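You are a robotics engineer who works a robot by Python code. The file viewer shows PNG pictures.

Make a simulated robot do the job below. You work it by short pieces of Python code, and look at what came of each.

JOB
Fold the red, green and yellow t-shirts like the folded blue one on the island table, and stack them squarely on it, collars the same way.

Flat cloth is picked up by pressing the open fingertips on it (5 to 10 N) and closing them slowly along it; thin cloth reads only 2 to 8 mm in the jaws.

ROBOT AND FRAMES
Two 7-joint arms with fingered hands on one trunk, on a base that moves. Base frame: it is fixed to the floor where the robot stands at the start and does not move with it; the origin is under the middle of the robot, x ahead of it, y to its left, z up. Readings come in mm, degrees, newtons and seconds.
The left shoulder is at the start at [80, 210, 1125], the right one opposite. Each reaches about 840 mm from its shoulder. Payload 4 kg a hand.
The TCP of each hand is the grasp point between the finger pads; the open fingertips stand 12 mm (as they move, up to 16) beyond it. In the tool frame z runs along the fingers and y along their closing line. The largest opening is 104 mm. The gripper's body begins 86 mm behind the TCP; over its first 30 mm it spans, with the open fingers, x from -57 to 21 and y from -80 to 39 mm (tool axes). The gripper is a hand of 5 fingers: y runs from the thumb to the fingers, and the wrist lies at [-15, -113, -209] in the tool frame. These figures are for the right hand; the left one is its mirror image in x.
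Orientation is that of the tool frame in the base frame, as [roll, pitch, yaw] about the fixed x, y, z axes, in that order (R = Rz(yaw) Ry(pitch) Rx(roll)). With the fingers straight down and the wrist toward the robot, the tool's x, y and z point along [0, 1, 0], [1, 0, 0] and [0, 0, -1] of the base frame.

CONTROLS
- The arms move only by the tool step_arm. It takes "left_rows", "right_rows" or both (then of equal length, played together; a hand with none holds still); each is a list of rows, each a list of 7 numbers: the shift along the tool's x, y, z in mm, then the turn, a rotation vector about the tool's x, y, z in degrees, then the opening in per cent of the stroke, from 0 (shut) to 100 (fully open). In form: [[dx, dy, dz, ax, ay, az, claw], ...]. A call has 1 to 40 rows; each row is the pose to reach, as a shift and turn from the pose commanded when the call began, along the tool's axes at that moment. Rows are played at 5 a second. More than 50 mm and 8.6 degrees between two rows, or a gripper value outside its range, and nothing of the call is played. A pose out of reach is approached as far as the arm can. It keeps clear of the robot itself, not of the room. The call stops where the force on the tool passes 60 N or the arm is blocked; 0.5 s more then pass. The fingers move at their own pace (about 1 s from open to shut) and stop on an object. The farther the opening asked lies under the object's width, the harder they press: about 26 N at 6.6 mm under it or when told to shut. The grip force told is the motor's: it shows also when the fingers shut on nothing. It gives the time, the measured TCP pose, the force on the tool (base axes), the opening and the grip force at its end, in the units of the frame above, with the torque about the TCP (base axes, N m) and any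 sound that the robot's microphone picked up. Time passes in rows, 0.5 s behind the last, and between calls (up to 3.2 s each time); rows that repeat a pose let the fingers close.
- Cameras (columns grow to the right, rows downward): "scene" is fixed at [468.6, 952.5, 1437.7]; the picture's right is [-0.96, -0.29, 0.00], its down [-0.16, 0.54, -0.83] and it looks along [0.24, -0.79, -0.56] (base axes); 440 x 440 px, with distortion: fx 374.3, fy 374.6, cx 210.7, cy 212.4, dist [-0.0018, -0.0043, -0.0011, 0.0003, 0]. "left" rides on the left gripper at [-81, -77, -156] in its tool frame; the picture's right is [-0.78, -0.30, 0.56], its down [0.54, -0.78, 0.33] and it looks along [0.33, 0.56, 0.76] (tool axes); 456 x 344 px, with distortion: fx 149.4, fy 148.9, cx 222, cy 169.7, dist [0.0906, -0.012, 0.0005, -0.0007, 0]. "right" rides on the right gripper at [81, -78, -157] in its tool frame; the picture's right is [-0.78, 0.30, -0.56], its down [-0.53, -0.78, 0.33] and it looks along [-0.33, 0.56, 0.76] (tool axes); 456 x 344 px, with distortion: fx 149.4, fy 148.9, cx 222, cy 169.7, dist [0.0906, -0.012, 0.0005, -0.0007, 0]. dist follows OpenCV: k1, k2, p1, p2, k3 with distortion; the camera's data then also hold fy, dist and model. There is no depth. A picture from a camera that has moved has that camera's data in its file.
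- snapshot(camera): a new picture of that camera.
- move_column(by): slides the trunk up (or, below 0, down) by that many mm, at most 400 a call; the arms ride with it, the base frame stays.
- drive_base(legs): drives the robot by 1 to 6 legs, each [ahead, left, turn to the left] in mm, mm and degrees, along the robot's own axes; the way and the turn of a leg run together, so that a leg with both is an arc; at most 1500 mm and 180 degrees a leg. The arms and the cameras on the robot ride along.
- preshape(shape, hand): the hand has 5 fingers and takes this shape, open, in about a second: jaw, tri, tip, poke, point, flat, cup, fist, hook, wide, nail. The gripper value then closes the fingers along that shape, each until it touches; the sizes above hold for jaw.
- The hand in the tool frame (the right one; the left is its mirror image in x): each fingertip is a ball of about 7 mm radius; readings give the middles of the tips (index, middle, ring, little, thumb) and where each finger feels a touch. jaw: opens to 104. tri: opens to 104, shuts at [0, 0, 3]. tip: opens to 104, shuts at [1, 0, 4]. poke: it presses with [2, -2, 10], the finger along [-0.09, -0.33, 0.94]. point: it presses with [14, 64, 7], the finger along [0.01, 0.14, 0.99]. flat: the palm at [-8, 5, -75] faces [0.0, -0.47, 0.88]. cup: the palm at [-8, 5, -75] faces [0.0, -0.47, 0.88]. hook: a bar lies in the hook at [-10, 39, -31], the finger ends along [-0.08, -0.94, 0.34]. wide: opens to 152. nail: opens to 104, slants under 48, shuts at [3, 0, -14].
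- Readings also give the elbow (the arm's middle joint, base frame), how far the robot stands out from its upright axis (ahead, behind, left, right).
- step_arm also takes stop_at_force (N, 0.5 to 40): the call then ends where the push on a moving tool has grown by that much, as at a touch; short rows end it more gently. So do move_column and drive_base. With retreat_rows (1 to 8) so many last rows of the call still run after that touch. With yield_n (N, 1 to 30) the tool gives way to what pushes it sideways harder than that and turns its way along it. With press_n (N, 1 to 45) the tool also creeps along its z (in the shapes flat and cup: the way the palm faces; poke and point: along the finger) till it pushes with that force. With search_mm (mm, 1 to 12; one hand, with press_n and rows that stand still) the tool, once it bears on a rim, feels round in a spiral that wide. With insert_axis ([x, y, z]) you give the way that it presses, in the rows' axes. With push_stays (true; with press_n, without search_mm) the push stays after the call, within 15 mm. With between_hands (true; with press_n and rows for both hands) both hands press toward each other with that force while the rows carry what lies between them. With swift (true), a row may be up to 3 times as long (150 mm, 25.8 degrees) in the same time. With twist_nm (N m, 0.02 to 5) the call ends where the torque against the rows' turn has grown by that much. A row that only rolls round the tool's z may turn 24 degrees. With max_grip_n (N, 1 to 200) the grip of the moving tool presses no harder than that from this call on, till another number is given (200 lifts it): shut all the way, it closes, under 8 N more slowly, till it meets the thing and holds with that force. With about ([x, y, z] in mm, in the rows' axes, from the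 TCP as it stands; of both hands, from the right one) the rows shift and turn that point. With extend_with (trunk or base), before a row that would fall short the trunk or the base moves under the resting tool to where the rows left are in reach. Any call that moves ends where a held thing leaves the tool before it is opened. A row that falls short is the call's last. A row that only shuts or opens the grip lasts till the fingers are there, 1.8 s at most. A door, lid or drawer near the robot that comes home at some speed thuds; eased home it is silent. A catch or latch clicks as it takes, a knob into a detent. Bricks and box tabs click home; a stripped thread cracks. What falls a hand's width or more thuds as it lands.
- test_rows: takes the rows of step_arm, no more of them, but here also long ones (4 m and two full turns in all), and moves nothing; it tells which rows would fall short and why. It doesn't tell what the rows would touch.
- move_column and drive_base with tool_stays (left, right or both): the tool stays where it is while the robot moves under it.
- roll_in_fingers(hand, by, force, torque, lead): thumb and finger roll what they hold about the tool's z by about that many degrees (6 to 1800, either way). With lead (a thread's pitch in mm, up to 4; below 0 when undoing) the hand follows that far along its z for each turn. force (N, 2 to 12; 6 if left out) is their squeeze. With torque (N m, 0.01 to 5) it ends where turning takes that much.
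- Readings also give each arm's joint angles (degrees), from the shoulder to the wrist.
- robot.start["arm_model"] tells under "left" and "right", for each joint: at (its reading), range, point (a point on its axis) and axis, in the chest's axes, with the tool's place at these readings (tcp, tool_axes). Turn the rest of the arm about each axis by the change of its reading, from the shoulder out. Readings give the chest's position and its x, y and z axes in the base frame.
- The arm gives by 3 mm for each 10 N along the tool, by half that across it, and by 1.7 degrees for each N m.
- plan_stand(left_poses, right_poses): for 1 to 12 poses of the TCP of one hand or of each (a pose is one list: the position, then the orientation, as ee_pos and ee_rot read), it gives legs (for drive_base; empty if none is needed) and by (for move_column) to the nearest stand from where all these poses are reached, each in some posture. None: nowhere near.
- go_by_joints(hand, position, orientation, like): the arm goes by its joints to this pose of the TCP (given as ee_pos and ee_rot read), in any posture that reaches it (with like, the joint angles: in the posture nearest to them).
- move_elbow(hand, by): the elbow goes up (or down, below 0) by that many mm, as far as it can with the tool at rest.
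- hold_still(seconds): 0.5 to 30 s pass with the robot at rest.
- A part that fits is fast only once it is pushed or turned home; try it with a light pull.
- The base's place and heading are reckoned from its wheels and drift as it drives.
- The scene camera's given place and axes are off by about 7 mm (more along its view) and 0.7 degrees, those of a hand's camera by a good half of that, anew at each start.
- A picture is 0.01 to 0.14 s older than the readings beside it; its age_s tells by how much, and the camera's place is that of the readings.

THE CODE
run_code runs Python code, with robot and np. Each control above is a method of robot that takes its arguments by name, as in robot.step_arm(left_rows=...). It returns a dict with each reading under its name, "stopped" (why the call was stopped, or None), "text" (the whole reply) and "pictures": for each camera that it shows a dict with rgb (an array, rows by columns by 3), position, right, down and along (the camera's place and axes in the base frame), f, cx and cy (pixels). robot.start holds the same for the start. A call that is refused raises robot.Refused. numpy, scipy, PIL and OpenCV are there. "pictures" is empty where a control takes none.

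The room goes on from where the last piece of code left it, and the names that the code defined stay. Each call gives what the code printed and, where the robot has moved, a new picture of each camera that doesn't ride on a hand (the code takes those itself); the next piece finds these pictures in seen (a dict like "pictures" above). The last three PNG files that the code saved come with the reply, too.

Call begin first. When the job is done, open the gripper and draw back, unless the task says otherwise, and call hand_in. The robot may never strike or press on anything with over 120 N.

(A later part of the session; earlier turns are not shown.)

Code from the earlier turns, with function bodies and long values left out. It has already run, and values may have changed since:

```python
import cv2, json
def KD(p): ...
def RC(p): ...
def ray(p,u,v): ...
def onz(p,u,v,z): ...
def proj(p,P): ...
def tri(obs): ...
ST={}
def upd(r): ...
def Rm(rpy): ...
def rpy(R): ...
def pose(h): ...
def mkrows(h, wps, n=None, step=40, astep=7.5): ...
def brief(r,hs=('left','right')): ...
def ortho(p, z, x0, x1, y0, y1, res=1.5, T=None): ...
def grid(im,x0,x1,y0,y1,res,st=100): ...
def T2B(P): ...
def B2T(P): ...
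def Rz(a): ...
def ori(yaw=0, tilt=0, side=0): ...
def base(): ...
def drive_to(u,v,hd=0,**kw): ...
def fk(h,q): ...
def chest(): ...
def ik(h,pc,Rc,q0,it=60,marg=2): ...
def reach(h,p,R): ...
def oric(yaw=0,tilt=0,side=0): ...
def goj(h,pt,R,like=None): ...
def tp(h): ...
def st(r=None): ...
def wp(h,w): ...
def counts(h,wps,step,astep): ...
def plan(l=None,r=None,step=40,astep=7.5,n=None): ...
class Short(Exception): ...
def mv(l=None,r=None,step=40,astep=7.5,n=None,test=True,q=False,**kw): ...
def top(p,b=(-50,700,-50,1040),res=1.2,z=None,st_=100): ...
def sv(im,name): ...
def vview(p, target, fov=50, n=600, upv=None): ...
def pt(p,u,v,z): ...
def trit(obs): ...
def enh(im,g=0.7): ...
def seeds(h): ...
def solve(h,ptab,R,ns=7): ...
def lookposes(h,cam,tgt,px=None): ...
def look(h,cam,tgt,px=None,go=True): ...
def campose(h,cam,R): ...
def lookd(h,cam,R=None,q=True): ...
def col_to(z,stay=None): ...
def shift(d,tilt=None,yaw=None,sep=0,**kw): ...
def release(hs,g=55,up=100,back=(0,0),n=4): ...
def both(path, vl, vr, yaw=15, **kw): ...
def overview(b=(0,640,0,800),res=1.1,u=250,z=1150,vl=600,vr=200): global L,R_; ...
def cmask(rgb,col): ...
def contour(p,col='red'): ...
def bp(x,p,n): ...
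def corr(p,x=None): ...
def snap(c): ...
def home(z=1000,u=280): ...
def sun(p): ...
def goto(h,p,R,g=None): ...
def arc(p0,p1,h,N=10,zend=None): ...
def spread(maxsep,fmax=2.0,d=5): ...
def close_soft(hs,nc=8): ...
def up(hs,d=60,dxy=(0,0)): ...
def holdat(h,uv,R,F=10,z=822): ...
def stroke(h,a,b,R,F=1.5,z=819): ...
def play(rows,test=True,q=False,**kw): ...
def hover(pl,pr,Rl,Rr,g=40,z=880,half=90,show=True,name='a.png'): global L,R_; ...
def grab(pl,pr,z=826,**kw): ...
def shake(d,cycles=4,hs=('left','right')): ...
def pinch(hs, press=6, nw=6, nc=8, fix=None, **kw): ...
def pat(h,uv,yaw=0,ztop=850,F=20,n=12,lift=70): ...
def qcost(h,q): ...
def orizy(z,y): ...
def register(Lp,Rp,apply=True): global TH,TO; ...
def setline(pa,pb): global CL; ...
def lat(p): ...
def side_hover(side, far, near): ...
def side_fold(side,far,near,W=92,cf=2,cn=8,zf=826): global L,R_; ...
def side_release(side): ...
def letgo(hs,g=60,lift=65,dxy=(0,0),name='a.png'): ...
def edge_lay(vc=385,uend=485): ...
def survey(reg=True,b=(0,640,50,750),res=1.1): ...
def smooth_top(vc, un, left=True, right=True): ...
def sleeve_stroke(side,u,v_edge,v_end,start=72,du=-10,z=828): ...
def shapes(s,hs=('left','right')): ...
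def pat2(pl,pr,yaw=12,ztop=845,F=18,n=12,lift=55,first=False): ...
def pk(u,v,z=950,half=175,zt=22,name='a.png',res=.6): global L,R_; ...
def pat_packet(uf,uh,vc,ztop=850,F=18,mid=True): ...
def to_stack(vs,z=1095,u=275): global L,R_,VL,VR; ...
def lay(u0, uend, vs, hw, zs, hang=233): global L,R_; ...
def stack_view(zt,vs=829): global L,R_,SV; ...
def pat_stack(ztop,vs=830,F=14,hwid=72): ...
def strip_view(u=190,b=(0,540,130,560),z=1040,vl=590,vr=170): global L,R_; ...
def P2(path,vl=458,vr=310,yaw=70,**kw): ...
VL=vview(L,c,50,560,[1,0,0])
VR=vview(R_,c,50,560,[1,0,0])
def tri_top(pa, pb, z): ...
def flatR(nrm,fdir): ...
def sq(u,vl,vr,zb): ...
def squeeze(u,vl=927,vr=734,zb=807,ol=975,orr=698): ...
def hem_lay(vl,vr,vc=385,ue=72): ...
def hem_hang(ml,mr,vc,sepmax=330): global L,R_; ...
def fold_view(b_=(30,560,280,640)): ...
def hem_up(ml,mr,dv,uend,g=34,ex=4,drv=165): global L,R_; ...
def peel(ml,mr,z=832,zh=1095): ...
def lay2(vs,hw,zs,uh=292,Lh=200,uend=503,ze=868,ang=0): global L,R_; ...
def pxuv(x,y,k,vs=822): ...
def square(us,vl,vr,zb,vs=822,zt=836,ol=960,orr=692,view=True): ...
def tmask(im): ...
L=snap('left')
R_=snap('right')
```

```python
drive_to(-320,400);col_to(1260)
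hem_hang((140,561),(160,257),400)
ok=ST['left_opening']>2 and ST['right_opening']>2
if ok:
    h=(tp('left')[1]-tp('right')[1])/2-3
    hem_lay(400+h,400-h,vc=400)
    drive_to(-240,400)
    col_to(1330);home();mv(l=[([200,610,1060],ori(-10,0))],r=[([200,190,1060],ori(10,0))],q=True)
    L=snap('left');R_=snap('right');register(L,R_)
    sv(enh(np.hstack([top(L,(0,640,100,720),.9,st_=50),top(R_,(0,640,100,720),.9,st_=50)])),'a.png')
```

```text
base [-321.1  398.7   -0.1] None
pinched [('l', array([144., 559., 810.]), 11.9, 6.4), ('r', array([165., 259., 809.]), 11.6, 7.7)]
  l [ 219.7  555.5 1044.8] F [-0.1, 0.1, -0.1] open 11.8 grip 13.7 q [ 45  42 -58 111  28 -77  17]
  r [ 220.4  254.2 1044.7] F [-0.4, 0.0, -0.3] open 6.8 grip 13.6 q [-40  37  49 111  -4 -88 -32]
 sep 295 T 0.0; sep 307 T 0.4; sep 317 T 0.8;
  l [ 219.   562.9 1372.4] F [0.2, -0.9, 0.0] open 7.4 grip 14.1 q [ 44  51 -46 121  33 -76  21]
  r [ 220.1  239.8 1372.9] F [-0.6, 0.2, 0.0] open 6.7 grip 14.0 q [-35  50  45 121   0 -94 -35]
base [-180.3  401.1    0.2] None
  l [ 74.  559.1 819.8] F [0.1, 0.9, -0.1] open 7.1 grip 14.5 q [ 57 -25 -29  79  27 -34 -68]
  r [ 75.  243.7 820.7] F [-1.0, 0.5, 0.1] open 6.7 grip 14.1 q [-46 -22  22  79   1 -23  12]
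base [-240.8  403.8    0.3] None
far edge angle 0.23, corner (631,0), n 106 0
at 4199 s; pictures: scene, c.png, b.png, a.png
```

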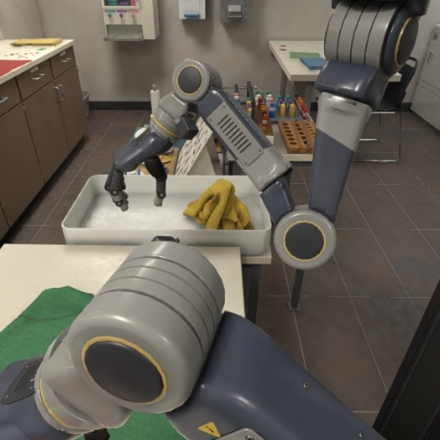

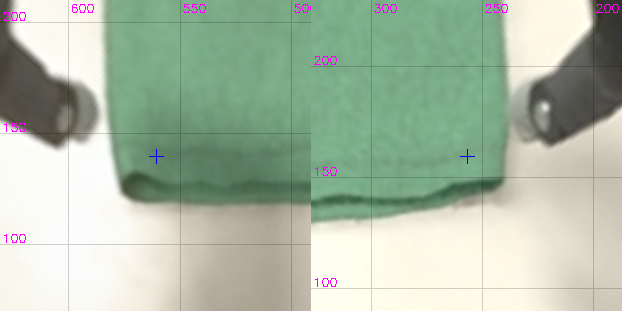

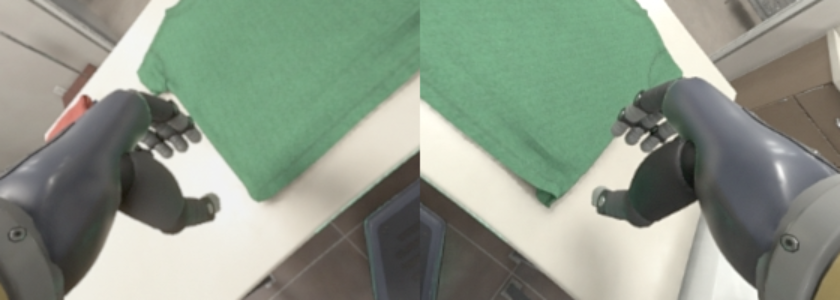

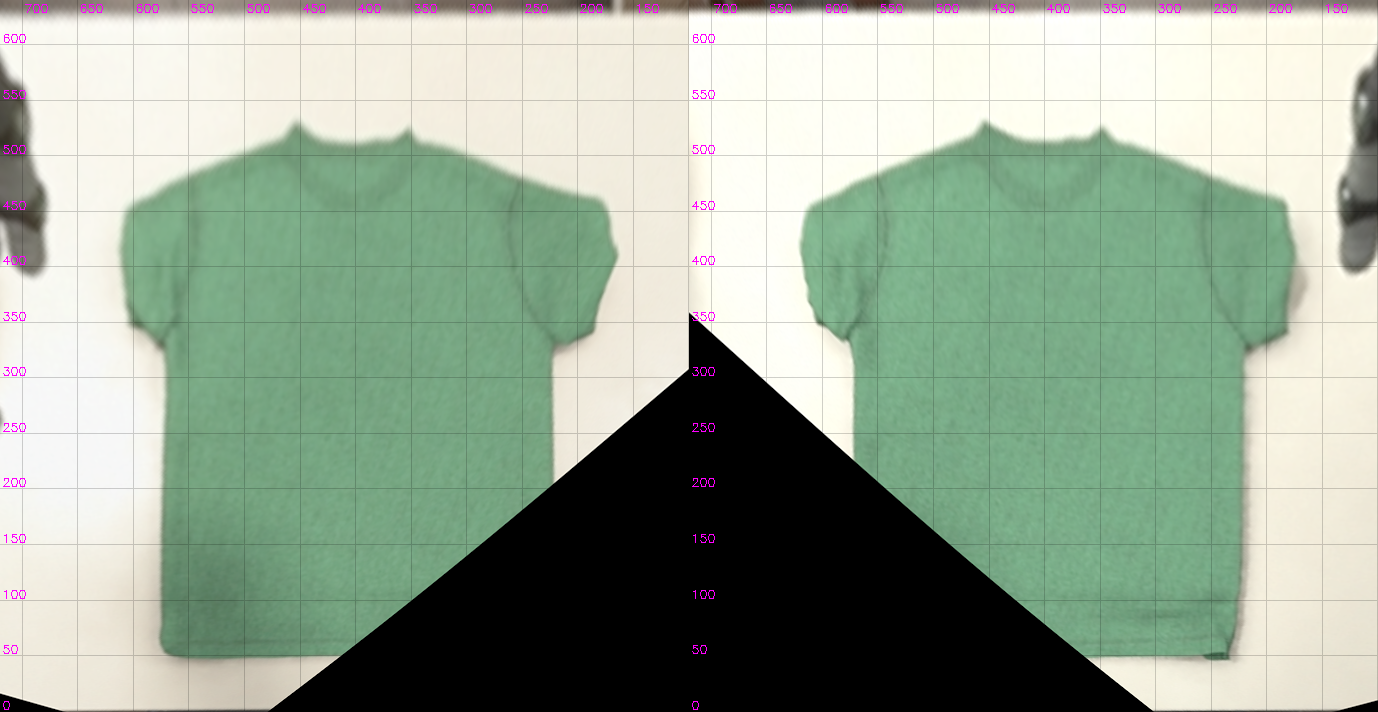

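```python
setline((48,399),(520,399))
drive_to(-185,400);col_to(1240)
far=(436,591);near=(72,567)
side_hover(1,far,near)
import shutil;from PIL import Image
Image.open('a.png').save('b.png')
side_fold(1,far,near,W=85,cf=0,cn=-9)
fold_view((30,560,230,590))
```

```text
base [-182.9  394.7   -0.2] None
pinched [('l', array([440., 579., 813.]), 9.3, 7.8), ('r', array([ 70., 558., 811.]), 9.3, 5.7)]
left d 170 land [436. 399.]
right d 146 land [ 72. 405.]
  l [433.9 399.8 822.2] F [0.3, -0.3, 0.8] open 5.5 grip 14.0 q [ -7  66 -57  17  75 -65 -66]
  r [ 71.  403.6 819.9] F [-0.1, 0.0, 0.1] open 6.4 grip 14.5 q [-41 -26  17 112  59 -59 -71]
at 4225 s; pictures: scene, b.png, a.png
```

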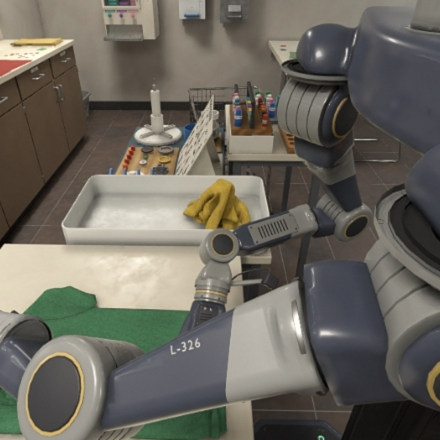

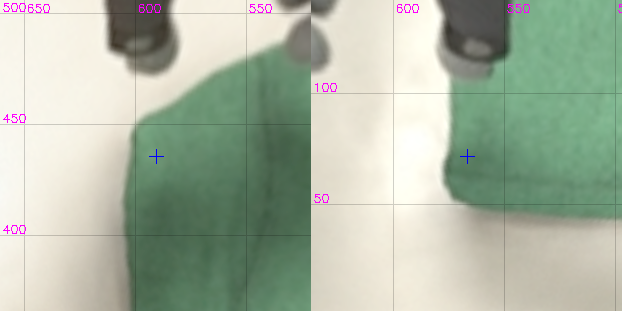

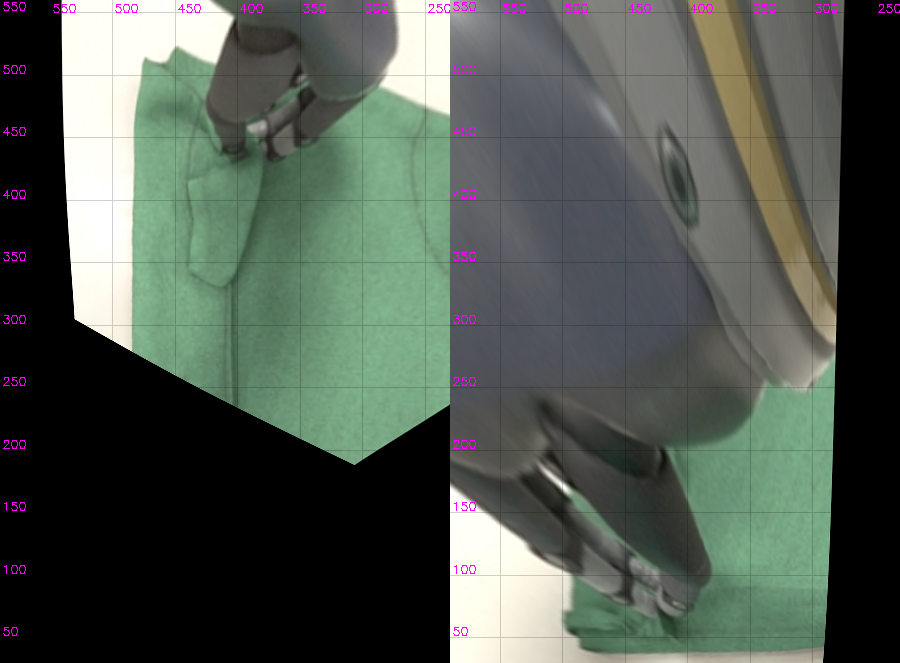

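```python
p=tp('right');mv(r=[(p+[0,-4,14],None),(p+[-3,-16,14],None),(p+[-3,-16,4],None)],step=6,test=False,q=True)
letgo(['left','right'],g=45,lift=110,dxy={'left':(0,-8),'right':(0,0)},name='b.png')
drive_to(-230,400);strip_view(u=150,b=(0,560,150,570),z=1030,vl=590,vr=190)
```

```text
base [-231.5  403.5    0. ] None
at 4243 s; pictures: scene, b.png, a.png
```

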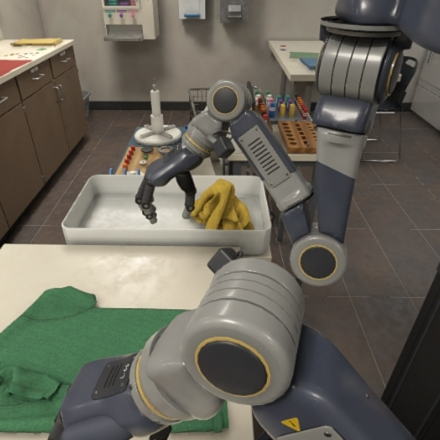

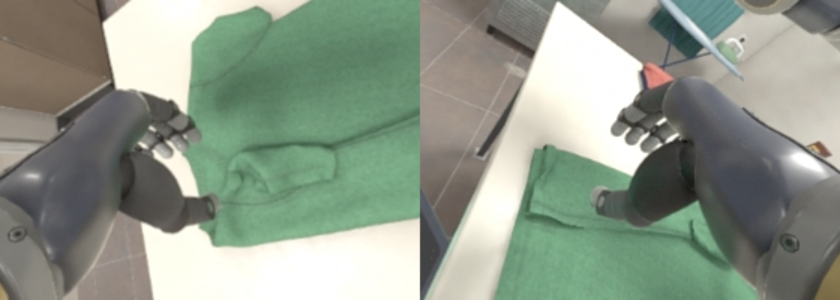

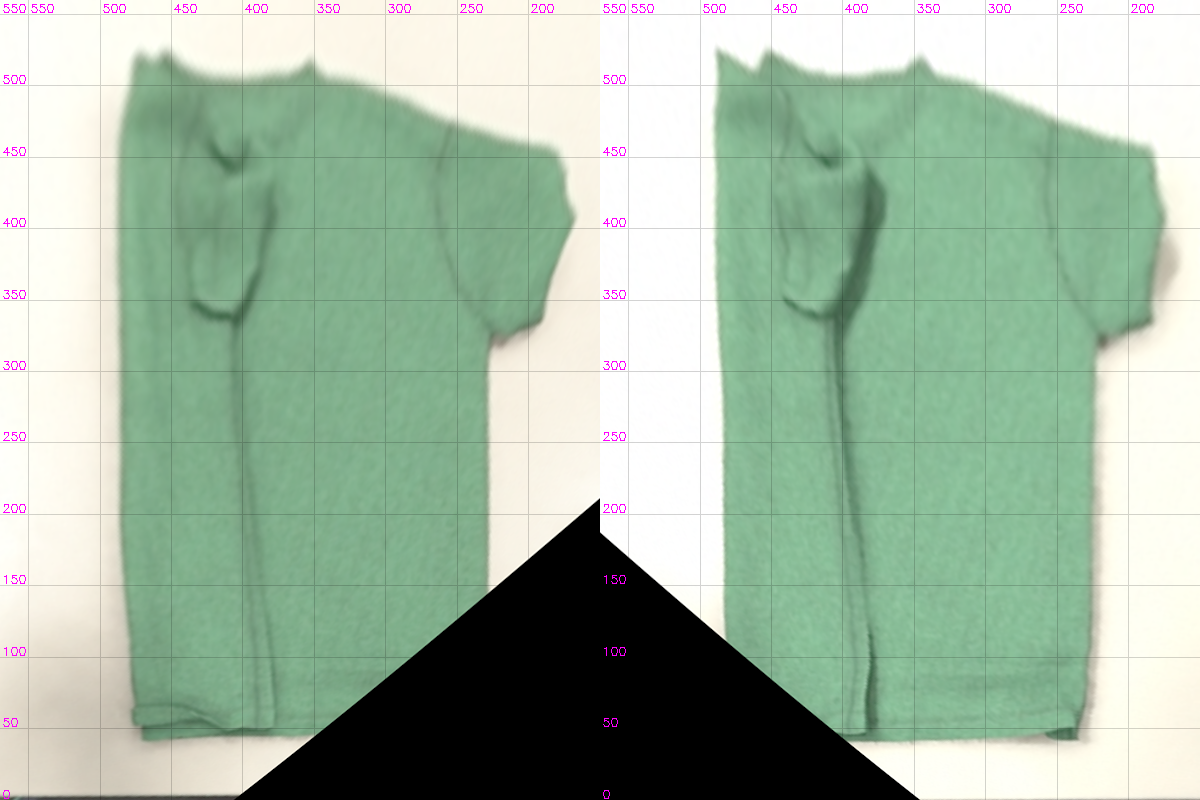

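```python
setline((48,401),(520,401))
drive_to(-190,400);col_to(1240)
far=(436,198);near=(76,235)
side_hover(-1,far,near)
Image.open('a.png').save('b.png')
side_fold(-1,far,near,W=85,cf=4,cn=-10,zf=834)
fold_view((30,560,230,590))
```

```text
base [-187.6  399.9   -0.1] None
pinched [('l', array([ 75., 247., 811.]), 6.9, 6.3), ('r', array([438., 210., 813.]), 7.4, 7.2)]
right d 181 land [436. 404.]
left d 144 land [ 76. 395.]
  l [ 75.  394.6 821.2] F [0.0, -0.1, 1.0] open 6.8 grip 14.4 q [ 19 -24 -21 110  48 -80 -86]
  r [434.6 405.1 830. ] F [0.3, 0.4, 0.7] open 7.3 grip 14.0 q [-19  67  36  12  -8 -70 -76]
at 4269 s; pictures: scene, b.png, a.png
```

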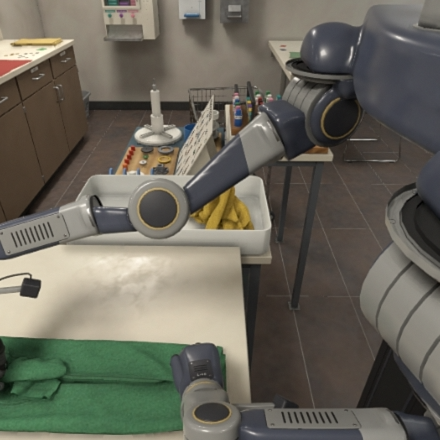

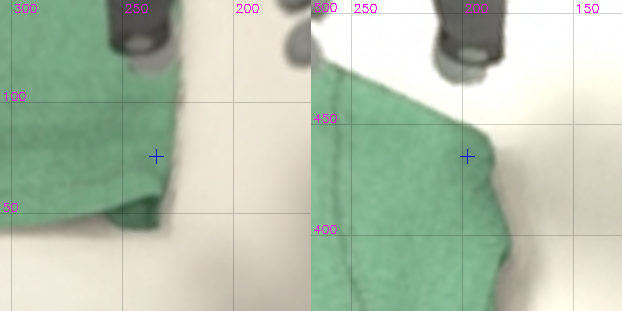

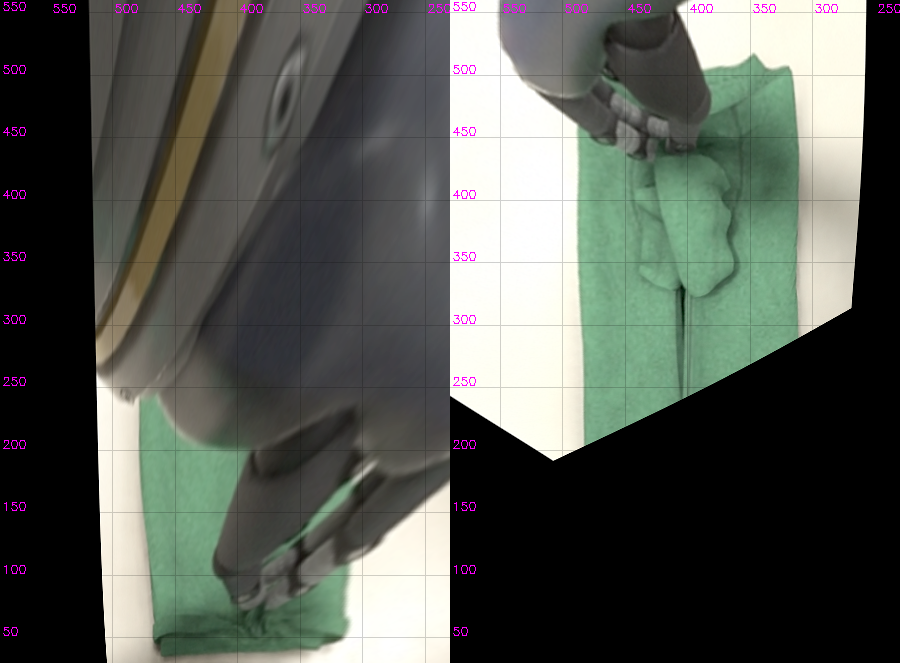

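```python
letgo(['left','right'],g=45,lift=110,dxy={'left':(0,0),'right':(0,6)},name='b.png')
home();shapes('flat')
mv(l=[([400,460,900],ori(-12,30))],r=[([400,340,900],ori(12,30))],q=True)
pat2([465,460],[465,340],ztop=850)
pat2([395,452],[395,348],ztop=855)
up(['left','right'],120);shapes('jaw');drive_to(-330,400)
strip_view(u=130,b=(0,560,250,570),z=1030,vl=590,vr=210)
```

```text
pat [(0, 20.6), (-2, 28.1)] pat [(-2, 32.1), (-1, 16.6)] base [-327.9  399.7    0.1] None
at 4313 s; pictures: scene, b.png, a.png
```

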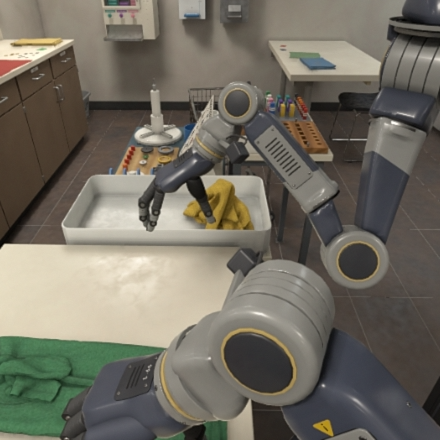

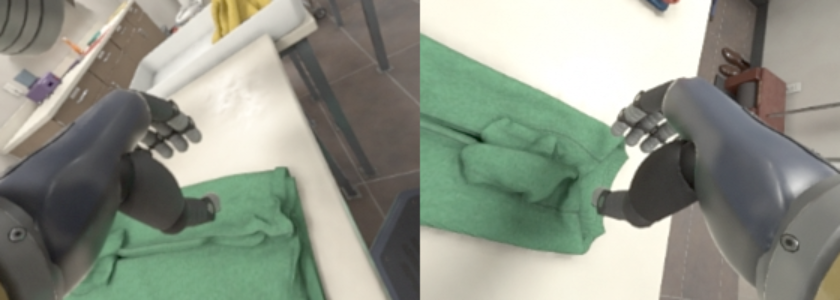

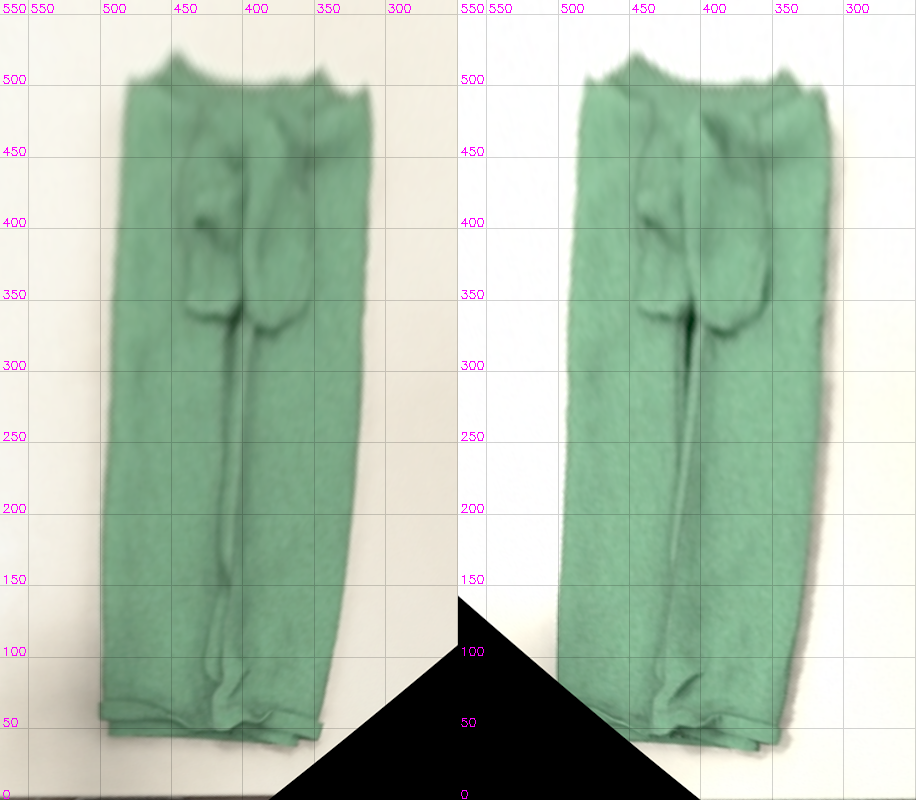

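```python
drive_to(-300,410);col_to(1260)
hem_up((61,479),(56,365),395,508)
S=snap('scene');sv(enh(S['rgb'],.6),'c.png')
```

```text
base [-299.1  409.2    0. ] None
pinched [('l', array([ 65., 475., 812.]), 11.0, 7.4), ('r', array([ 59., 369., 813.]), 10.2, 6.1)]
  l [489.2 451.6 862.2] F [-0.1, -0.9, 0.2] open 5.9 grip 13.9 q [  8  60 -67  49  45 -62  18]
  r [488.9 338.5 862.2] F [0.7, 0.4, -0.1] open 5.1 grip 13.9 q [-31  52  46  52 -24 -70 -25]
at 4338 s; pictures: scene, b.png, a.png, c.png
```

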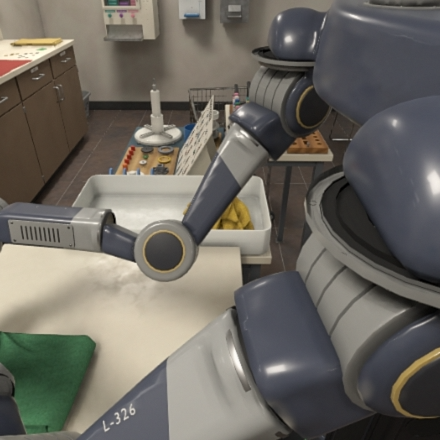

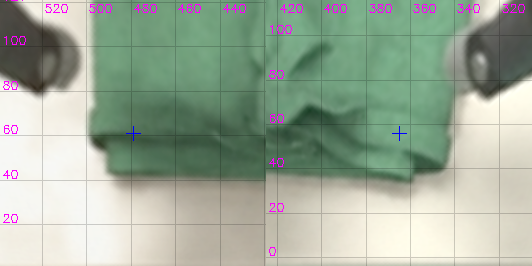

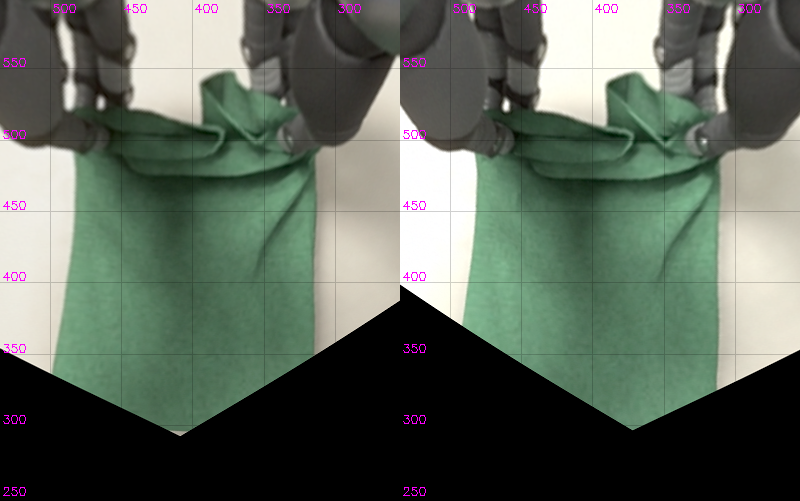

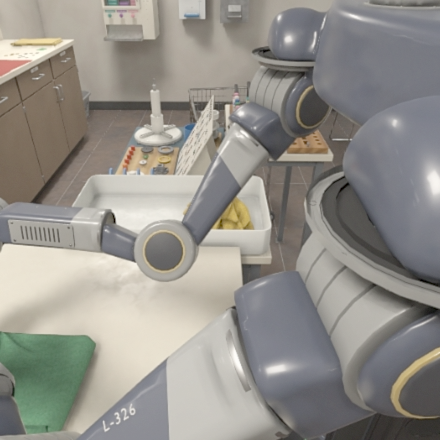

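```python
mv(l=[([507,453,842],ori(-20,-14)),([508,453,830],None)],r=[([503,335,842],ori(20,-14)),([504,335,830],None)],step=8,q=True)
letgo(['left','right'],g=50,lift=100,dxy=(18,0),name='b.png')
pk(425,400)
```

```text
at 4347 s; pictures: scene, b.png, a.png
```

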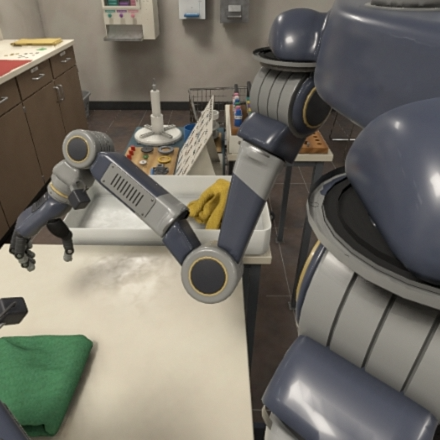

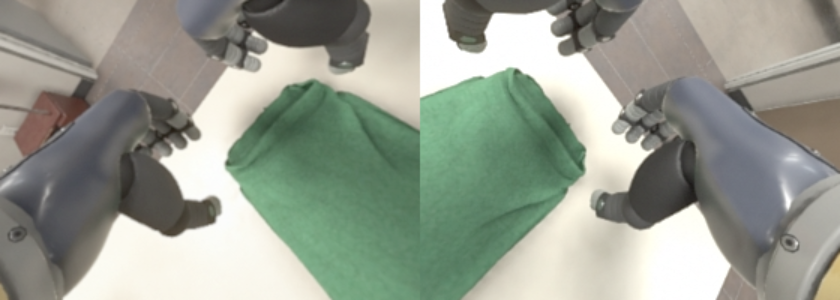

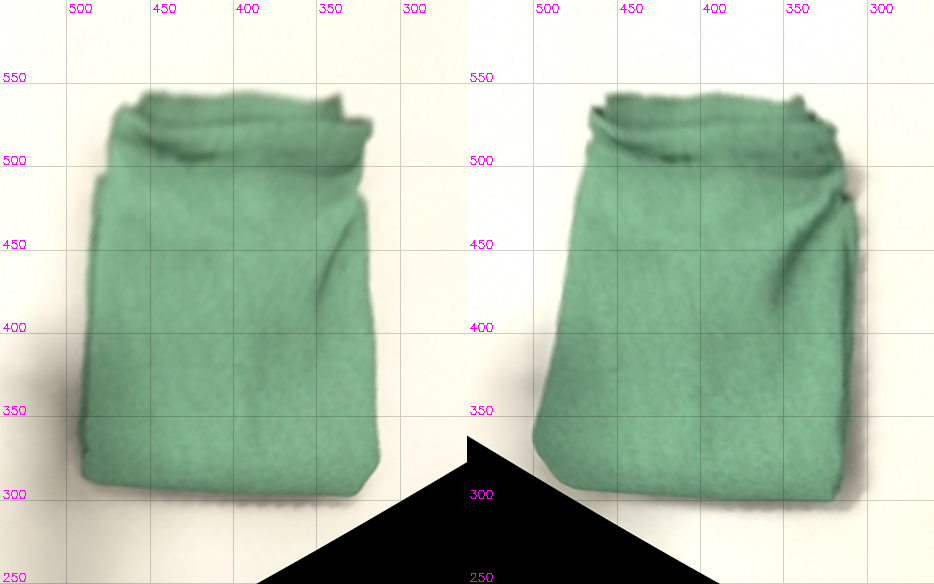

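```python
def hem_open(vc,u0=478,u1=580,uh=400,dv=0,hwid=47):
    drive_to(-110,vc);home()
    holdat('left',(uh,vc+35),ori(-55,0),F=8,z=835)
    stroke('right',(u0,vc-hwid),(u1,vc-hwid+dv),ori(25,10),F=1.2,z=834)
    up(['left'],60)
    holdat('right',(uh,vc-40),ori(55,0),F=8,z=835)
    stroke('left',(u0,vc+hwid),(u1,vc+hwid+dv),ori(-25,10),F=1.2,z=834)
    stroke('left',(u0,vc+5),(u1,vc+5+dv),ori(-35,10),F=1.2,z=834)
    up(['right'],60)
    pk(435,vc)
hem_open(396,dv=-4)
```

```text
base [-107.1  396.5    0.2] None
at 4390 s; pictures: scene, a.png
```

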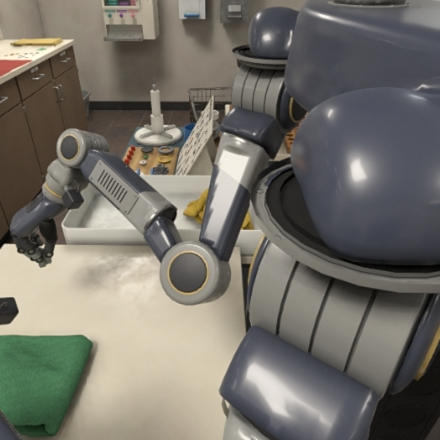

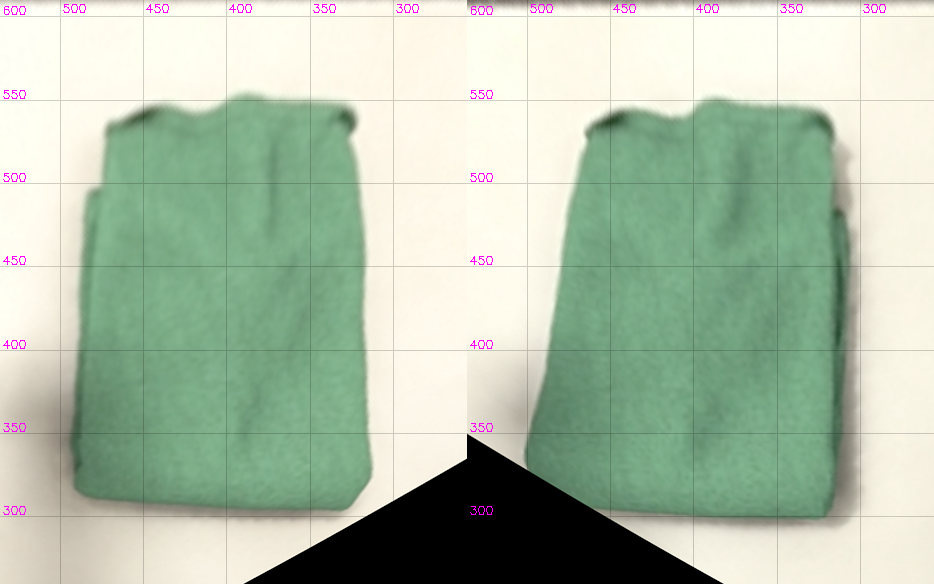

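```python
drive_to(-170,410)
hover((319,467),(313,341),ori(-18,0),ori(12,0),g=40,z=900,half=70,name='b.png')
peel((319,467),(313,341))
col_to(1290)
hw=to_stack(828,z=1125,u=345);print(hw)
```

```text
base [-170.   411.     0.2] None
pinched [('l', array([322., 466., 818.]), 13.3, 8.4), ('r', array([312., 343., 820.]), 15.8, 7.4)]
  l [ 425.9  456.  1088.7] F [0.2, -0.6, -1.0] open 10.5 grip 14.0 q [ 20  67 -58  89  36 -82  34]
  r [ 428.8  332.8 1089.2] F [-0.4, -0.6, 0.5] open 15.0 grip 13.8 q [-51  68  61  91 -37 -82 -38]
base [-92.1 601.1  11.9] None
  l [ 347.2  891.9 1125.4] F [0.3, -0.5, -1.1] open 10.5 grip 13.8 q [ 51  58 -53 110  57 -92   8]
  r [ 344.8  768.1 1124.2] F [-0.1, -0.1, 0.3] open 14.4 grip 13.8 q [-83  63  54  97 -62 -85   0]
61.76498614603889
at 4420 s; pictures: scene, b.png, a.png
```

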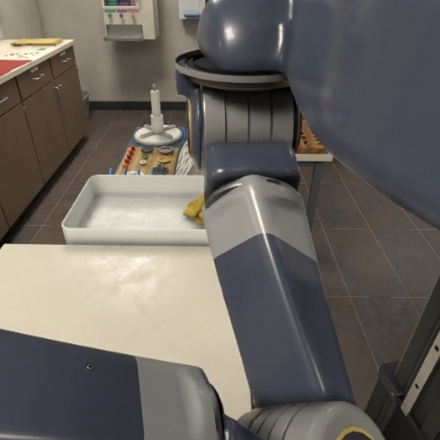

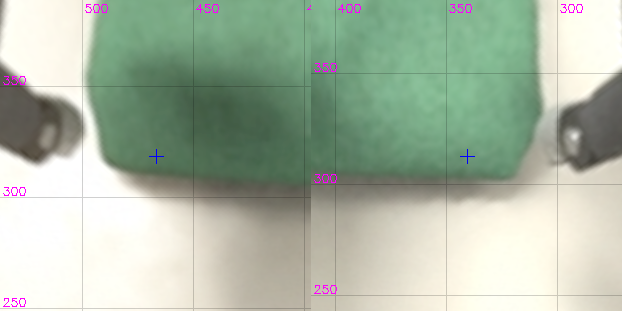

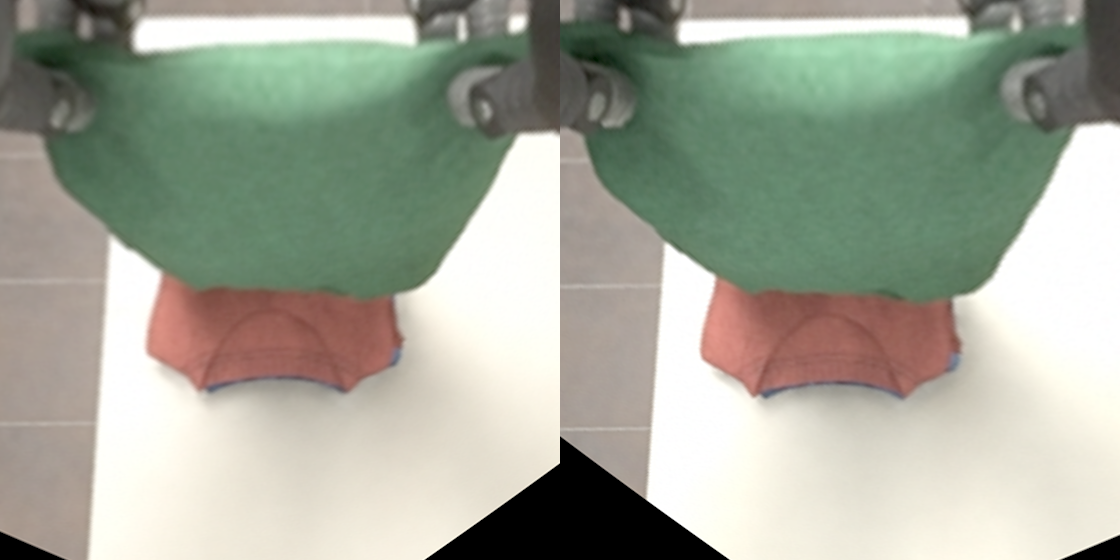

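```python
for z in (905,925):
    print(z,pt(VL,367,299,z).round(),pt(VL,198,293,z).round(),pt(VR,365,303,z).round(),pt(VR,195,296,z).round())
z=828
print('red tips',pt(VL,347,392,z).round(),pt(VL,203,390,z).round(),pt(VR,345,398,z).round(),pt(VR,196,396,z).round())
print('corners',pt(VL,398,362,815).round(),pt(VL,148,350,830).round(),pt(VR,398,367,815).round(),pt(VR,141,355,830).round())
print('far table edge',pt(VL,200,19,799).round(),pt(VL,400,18,799).round(),'left edge',pt(VL,110,240,799).round(),pt(VL,90,555,799).round())
```

```text
905 [332. 772. 905.] [336. 881. 905.] [329. 774. 905.] [334. 882. 905.]
925 [327. 775. 925.] [331. 878. 925.] [324. 776. 925.] [328. 879. 925.]
red tips [279. 778. 828.] [281. 885. 828.] [275. 780. 828.] [277. 890. 828.]
corners [303. 737. 815.] [310. 927. 830.] [300. 738. 815.] [307. 932. 830.]
far table edge [628. 903. 799.] [629. 715. 799.] left edge [408. 971. 799.] [163. 968. 799.]
at 4420 s; pictures: none, as the robot has not moved
```

```python
lay2(835,hw,840,uh=291,Lh=203,uend=503,ze=877,ang=-1)
```

```text
l [504.6 889.7 875.4] F [0.7, -0.3, -0.2] open 10.0 grip 14.5 q [ 10  64 -58  28  54 -66 -16]
  r [502.2 768.6 877.4] F [0.0, 0.5, 0.3] open 13.7 grip 14.0 q [-34  67  59  19 -58 -63  16]
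at 4433 s; pictures: scene, a.png
```

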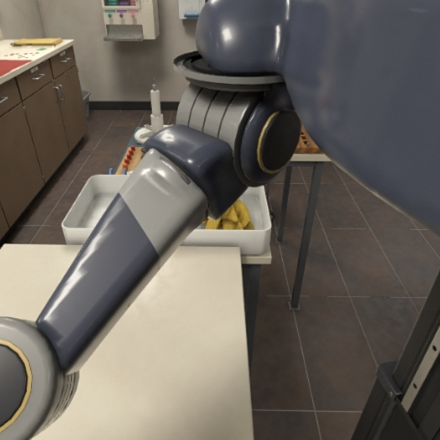

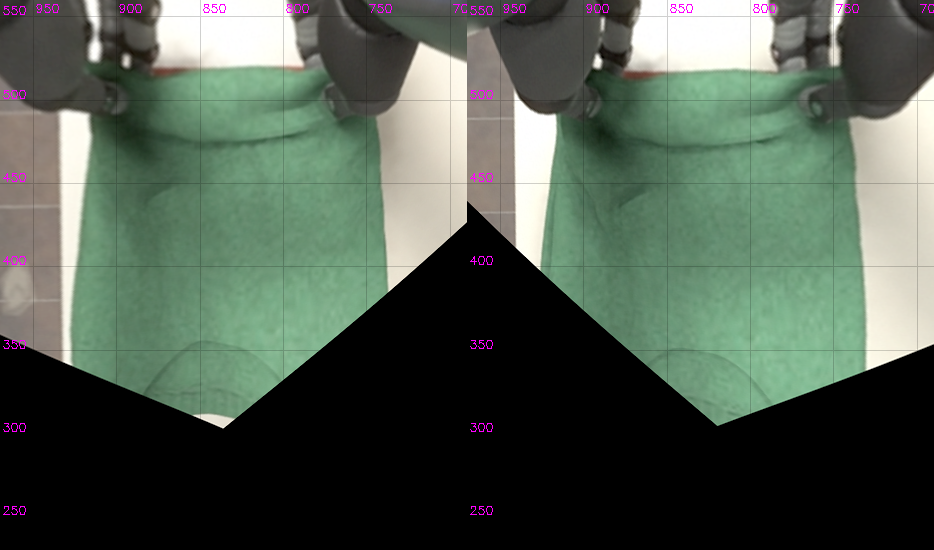

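```python
shift([-3,0,-5],q=True,step=4)
letgo(['left','right'],g=48,lift=100,dxy=(4,0),name='b.png')
up(['left','right'],40);drive_to(-190,640,15);col_to(1320);home(z=1050)
def stack_view(zt,vs=829):
    global L,R_,SV
    dz=max(0,zt-840)
    mv(l=[([350,vs+165,1000+dz],ori(-20))],r=[([350,vs-165,1000+dz],ori(20))],q=True)
    L=snap('left');R_=snap('right');b_=(230,560,vs-140,vs+140)
    ims=[top(L,b_,.6,z=zt,st_=50),top(R_,b_,.6,z=zt,st_=50)]
    SV=lookd('right',[250,vs-290,990+dz*.5],ori(50,10));ims.append(cv2.resize(vview(SV,[390,vs,820+dz*.6],55,450)['rgb'],(550,550)))
    sv(enh(np.hstack([i[:550] for i in ims])),'a.png')
stack_view(865,vs=830)
```

```text
base [-190.9  635.6   14.9] None
at 4455 s; pictures: scene, b.png, a.png
```

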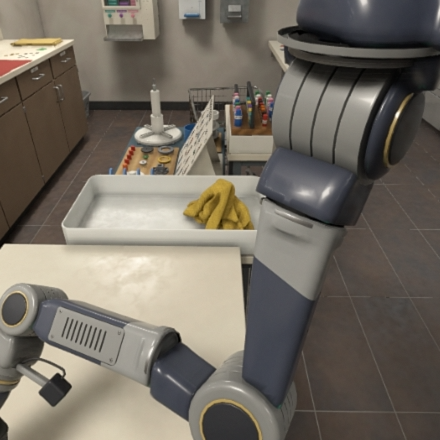

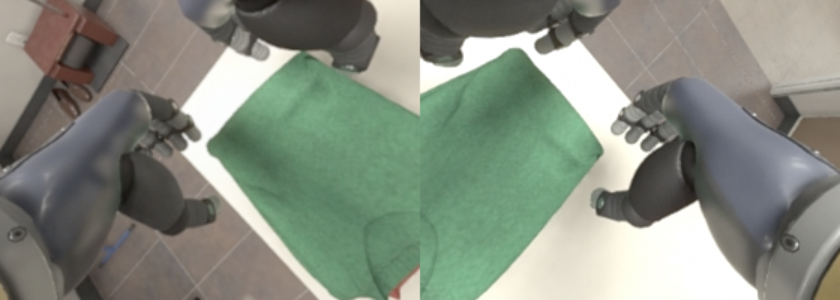

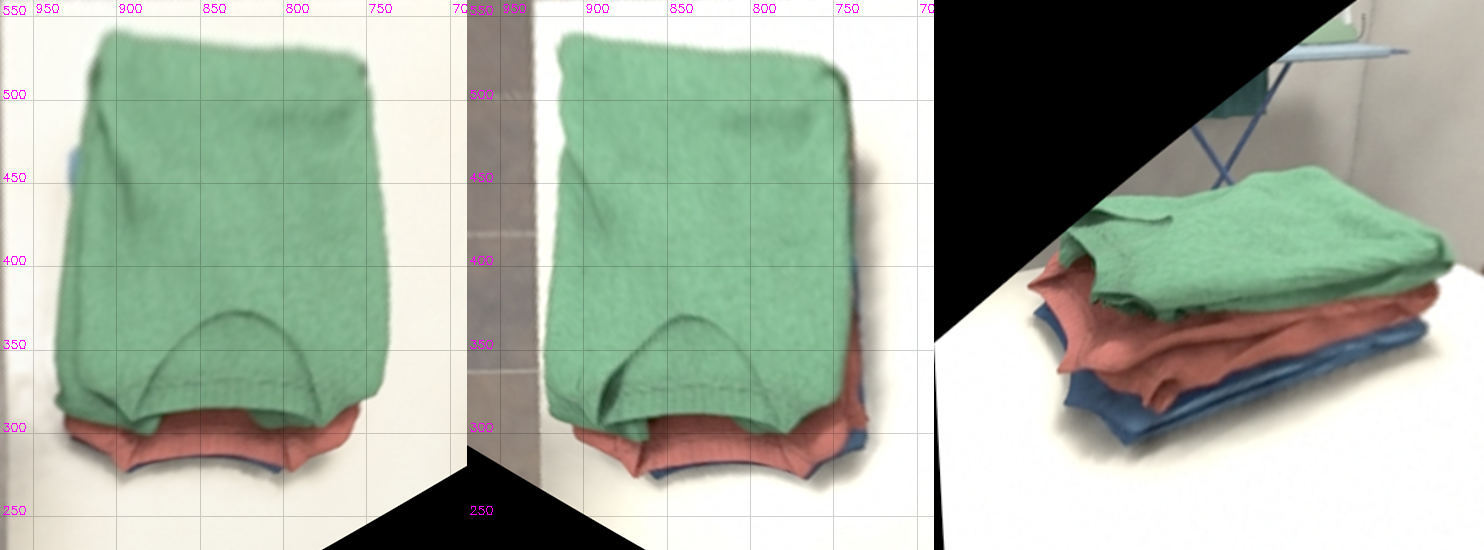

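```python
def nudge_back(vl,vr,u_from,u_to,zb,zt):
    drive_to(-200,598,12);drive_to(-88,598,12);col_to(1280+(zb-853)*.7)
    z=zb+32
    mv(l=[([u_from-47,vl,z+70],ori(-8,-22),100)],r=[([u_from-47,vr,z+70],ori(8,-22),100)],q=True)
    mv(l=[([u_from-47,vl,z],None)],r=[([u_from-47,vr,z],None)],step=15,q=True,stop_at_force=5)
    mv(l=[([u_to-47,vl,z],None)],r=[([u_to-47,vr,z],None)],step=5,stop_at_force=6)
    mv(l=[([u_from-50,vl,z],None),([u_from-55,vl,z+90],None)],r=[([u_from-50,vr,z],None),([u_from-55,vr,z+90],None)],step=12,q=True,test=False)
    drive_to(-190,640,15);col_to(1320+(zb-853)*.7);home(z=1050+(zb-853)*.7);stack_view(zt,vs=830)
nudge_back(878,778,548,500,855,865)
```

```text
base [-201.4  600.5   12.3] None
base [-86.1 599.8  12.2] None
  l [453.5 878.8 888.4] F [0.2, -0.4, -0.2] open 98.4 grip 0.1 q [ 24  58 -65  57  48 -75   6]
  r [453.  776.6 887. ] F [0.5, -0.1, 0.4] open 100.9 grip 0.0 q [-48  62  59  42 -54 -72  18]
base [-193.2  637.2   14.5] None
Traceback (most recent call last):
  File "code304", line 9, in <module>
    nudge_back(878,778,548,500,855,865)
    ~~~~~~~~~~^^^^^^^^^^^^^^^^^^^^^^^^^
  File "code304", line 8, in nudge_back
    drive_to(-190,640,15);col_to(1320+(zb-853)*.7);home(z=1050+(zb-853)*.7);stack_view(zt,vs=830)
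                                                   ~~~~^^^^^^^^^^^^^^^^^^^^
  File "code40", line 7, in home
    goj('left',[b[0]+460,b[1]+220,z],ori(-10,0),like=[45,40,-70,95,20,-65,15])
    ~~~^^^^^^^^^^^^^^^^^^^^^^^^^^^^^^^^^^^^^^^^^^^^^^^^^^^^^^^^^^^^^^^^^^^^^^^
  File "code10", line 4, in goj
    r=upd(robot.go_by_joints(hand=h,position=[float(x) for x in T2B(pt)],orientation=[float(x) for x in rpy(R)],**kw));return r
          ~~~~~~~~~~~~~~~~~~^^^^^^^^^^^^^^^^^^^^^^^^^^^^^^^^^^^^^^^^^^^^^^^^^^^^^^^^^^^^^^^^^^^^^^^^^^^^^^^^^^^^^^^^^
Refused: it found no way there; nothing moved
at 4475 s; pictures: scene
```

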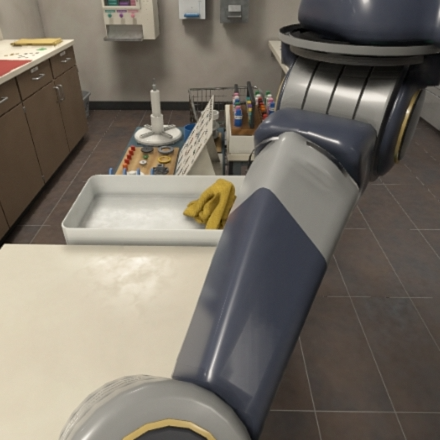

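```python
st()
mv(l=[([350,960,1050],ori(-15,0))],r=[([350,680,1050],ori(15,0))],q=True)
home(z=1050);stack_view(865,vs=830)
```

```text
l [ 376.2  945.4 1014.2] F [1.3, 0.8, -0.1] open 98.4 grip 0.2 q [ 18  69 -61  49  54 -82   4]
  r [ 382.8  844.7 1016.1] F [0.0, 0.3, 0.3] open 100.9 grip 0.0 q [-42  72  54  36 -55 -80  18]
at 4484 s; pictures: scene, a.png
```

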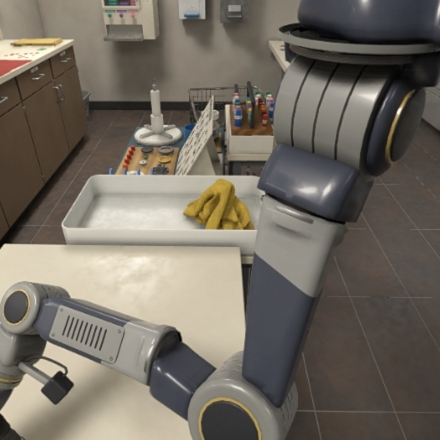

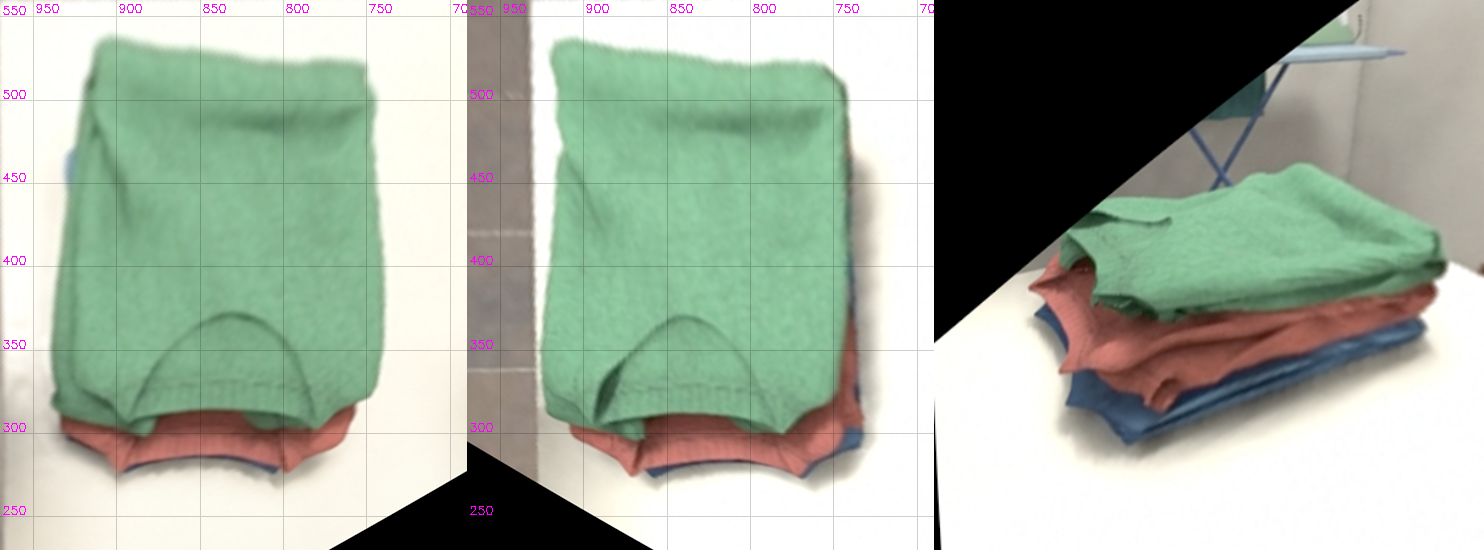

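```python
def pxuv(x,y,k,vs=830): return (560-y*.6, vs+140-(x-467*k)*.6)
for nm,a,b in [('neck',(231,314),(686,316)),('tipL',(130,421),(600,424)),('tipR',(317,427),(787,432)),('hemL',(152,435),(642,440)),('redtipL',(120,472),(637,477)),('redtipR',(289,471),(805,472)),('farL',(108,37),(568,39)),('farR',(364,65),(828,67))]:
    print(nm,tri_top(pxuv(*a,0),pxuv(*b,1),865))
F=lookd('left',[60,830,960],ori(10,50))
sv(enh(vview(F,[320,830,850],55,700)['rgb'][150:550],.65),'a.png');print(B2T(F['position']))
```

```text
neck (array([367.2, 834.9, 874.8]), [0.6, 0.6])
tipL (array([306.9, 891.7, 862.5]), [0.9, 0.9])
tipR (array([302.7, 778.6, 862.3]), [1.5, 1.5])
hemL (array([300.6, 874.8, 844.4]), [1.5, 1.5])
redtipL (array([279.1, 891.4, 816.4]), [1.6, 1.6])
redtipR (array([281.1, 775. , 817.3]), [0.2, 0.2])
farL (array([531.7, 905.9, 871. ]), [0.4, 0.4])
farR (array([518.5, 753.2, 867.2]), [0.4, 0.4])
[ 59.47722313 827.33266822 962.31048482]
at 4487 s; pictures: scene, a.png
```

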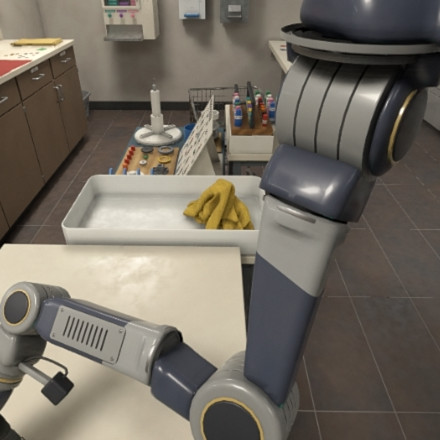

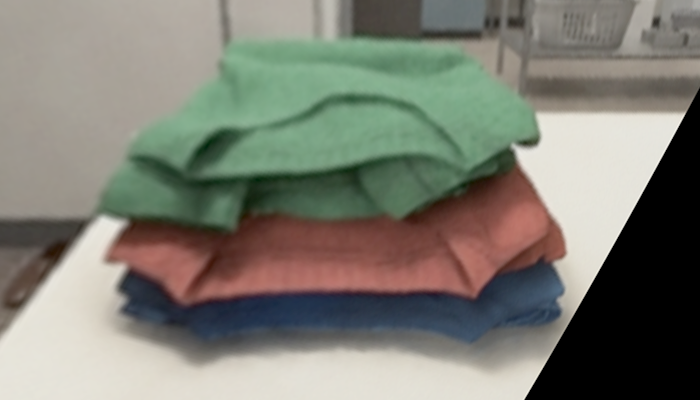

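```python
col_to(1290);home(z=1030)
mv(l=[([318,899,920],ori(-12,20),38)],r=[([314,770,920],ori(12,20),38)],q=True)
mv(l=[([318,899,864],None)],r=[([314,770,864],None)],step=10,q=True,stop_at_force=5)
close_soft(['left','right'])
a,b=tp('left'),tp('right')
mv(l=[(a+[-8,0,6],None),(a+[-27,0,4],None)],r=[(b+[-8,0,6],None),(b+[-24,0,4],None)],step=4,test=False)
L=snap('left');R_=snap('right');b_=(230,560,690,970);sv(enh(np.hstack([top(L,b_,.6,z=865,st_=50),top(R_,b_,.6,z=865,st_=50)])),'a.png')
```

```text
closed [('l', array([318., 898., 864.]), 7.2, -1.3), ('r', array([315., 769., 863.]), 8.6, 0.5)]
  l [290.7 898.8 869.2] F [0.3, 0.0, -0.6] open 6.7 grip 13.9 q [ 73  21 -90  90  35 -33 -17]
  r [290.4 769.4 867.1] F [0.7, -0.4, -0.3] open 6.0 grip 13.3 q [-95  56 114  86 -40 -11 -16]
at 4504 s; pictures: scene, a.png
```

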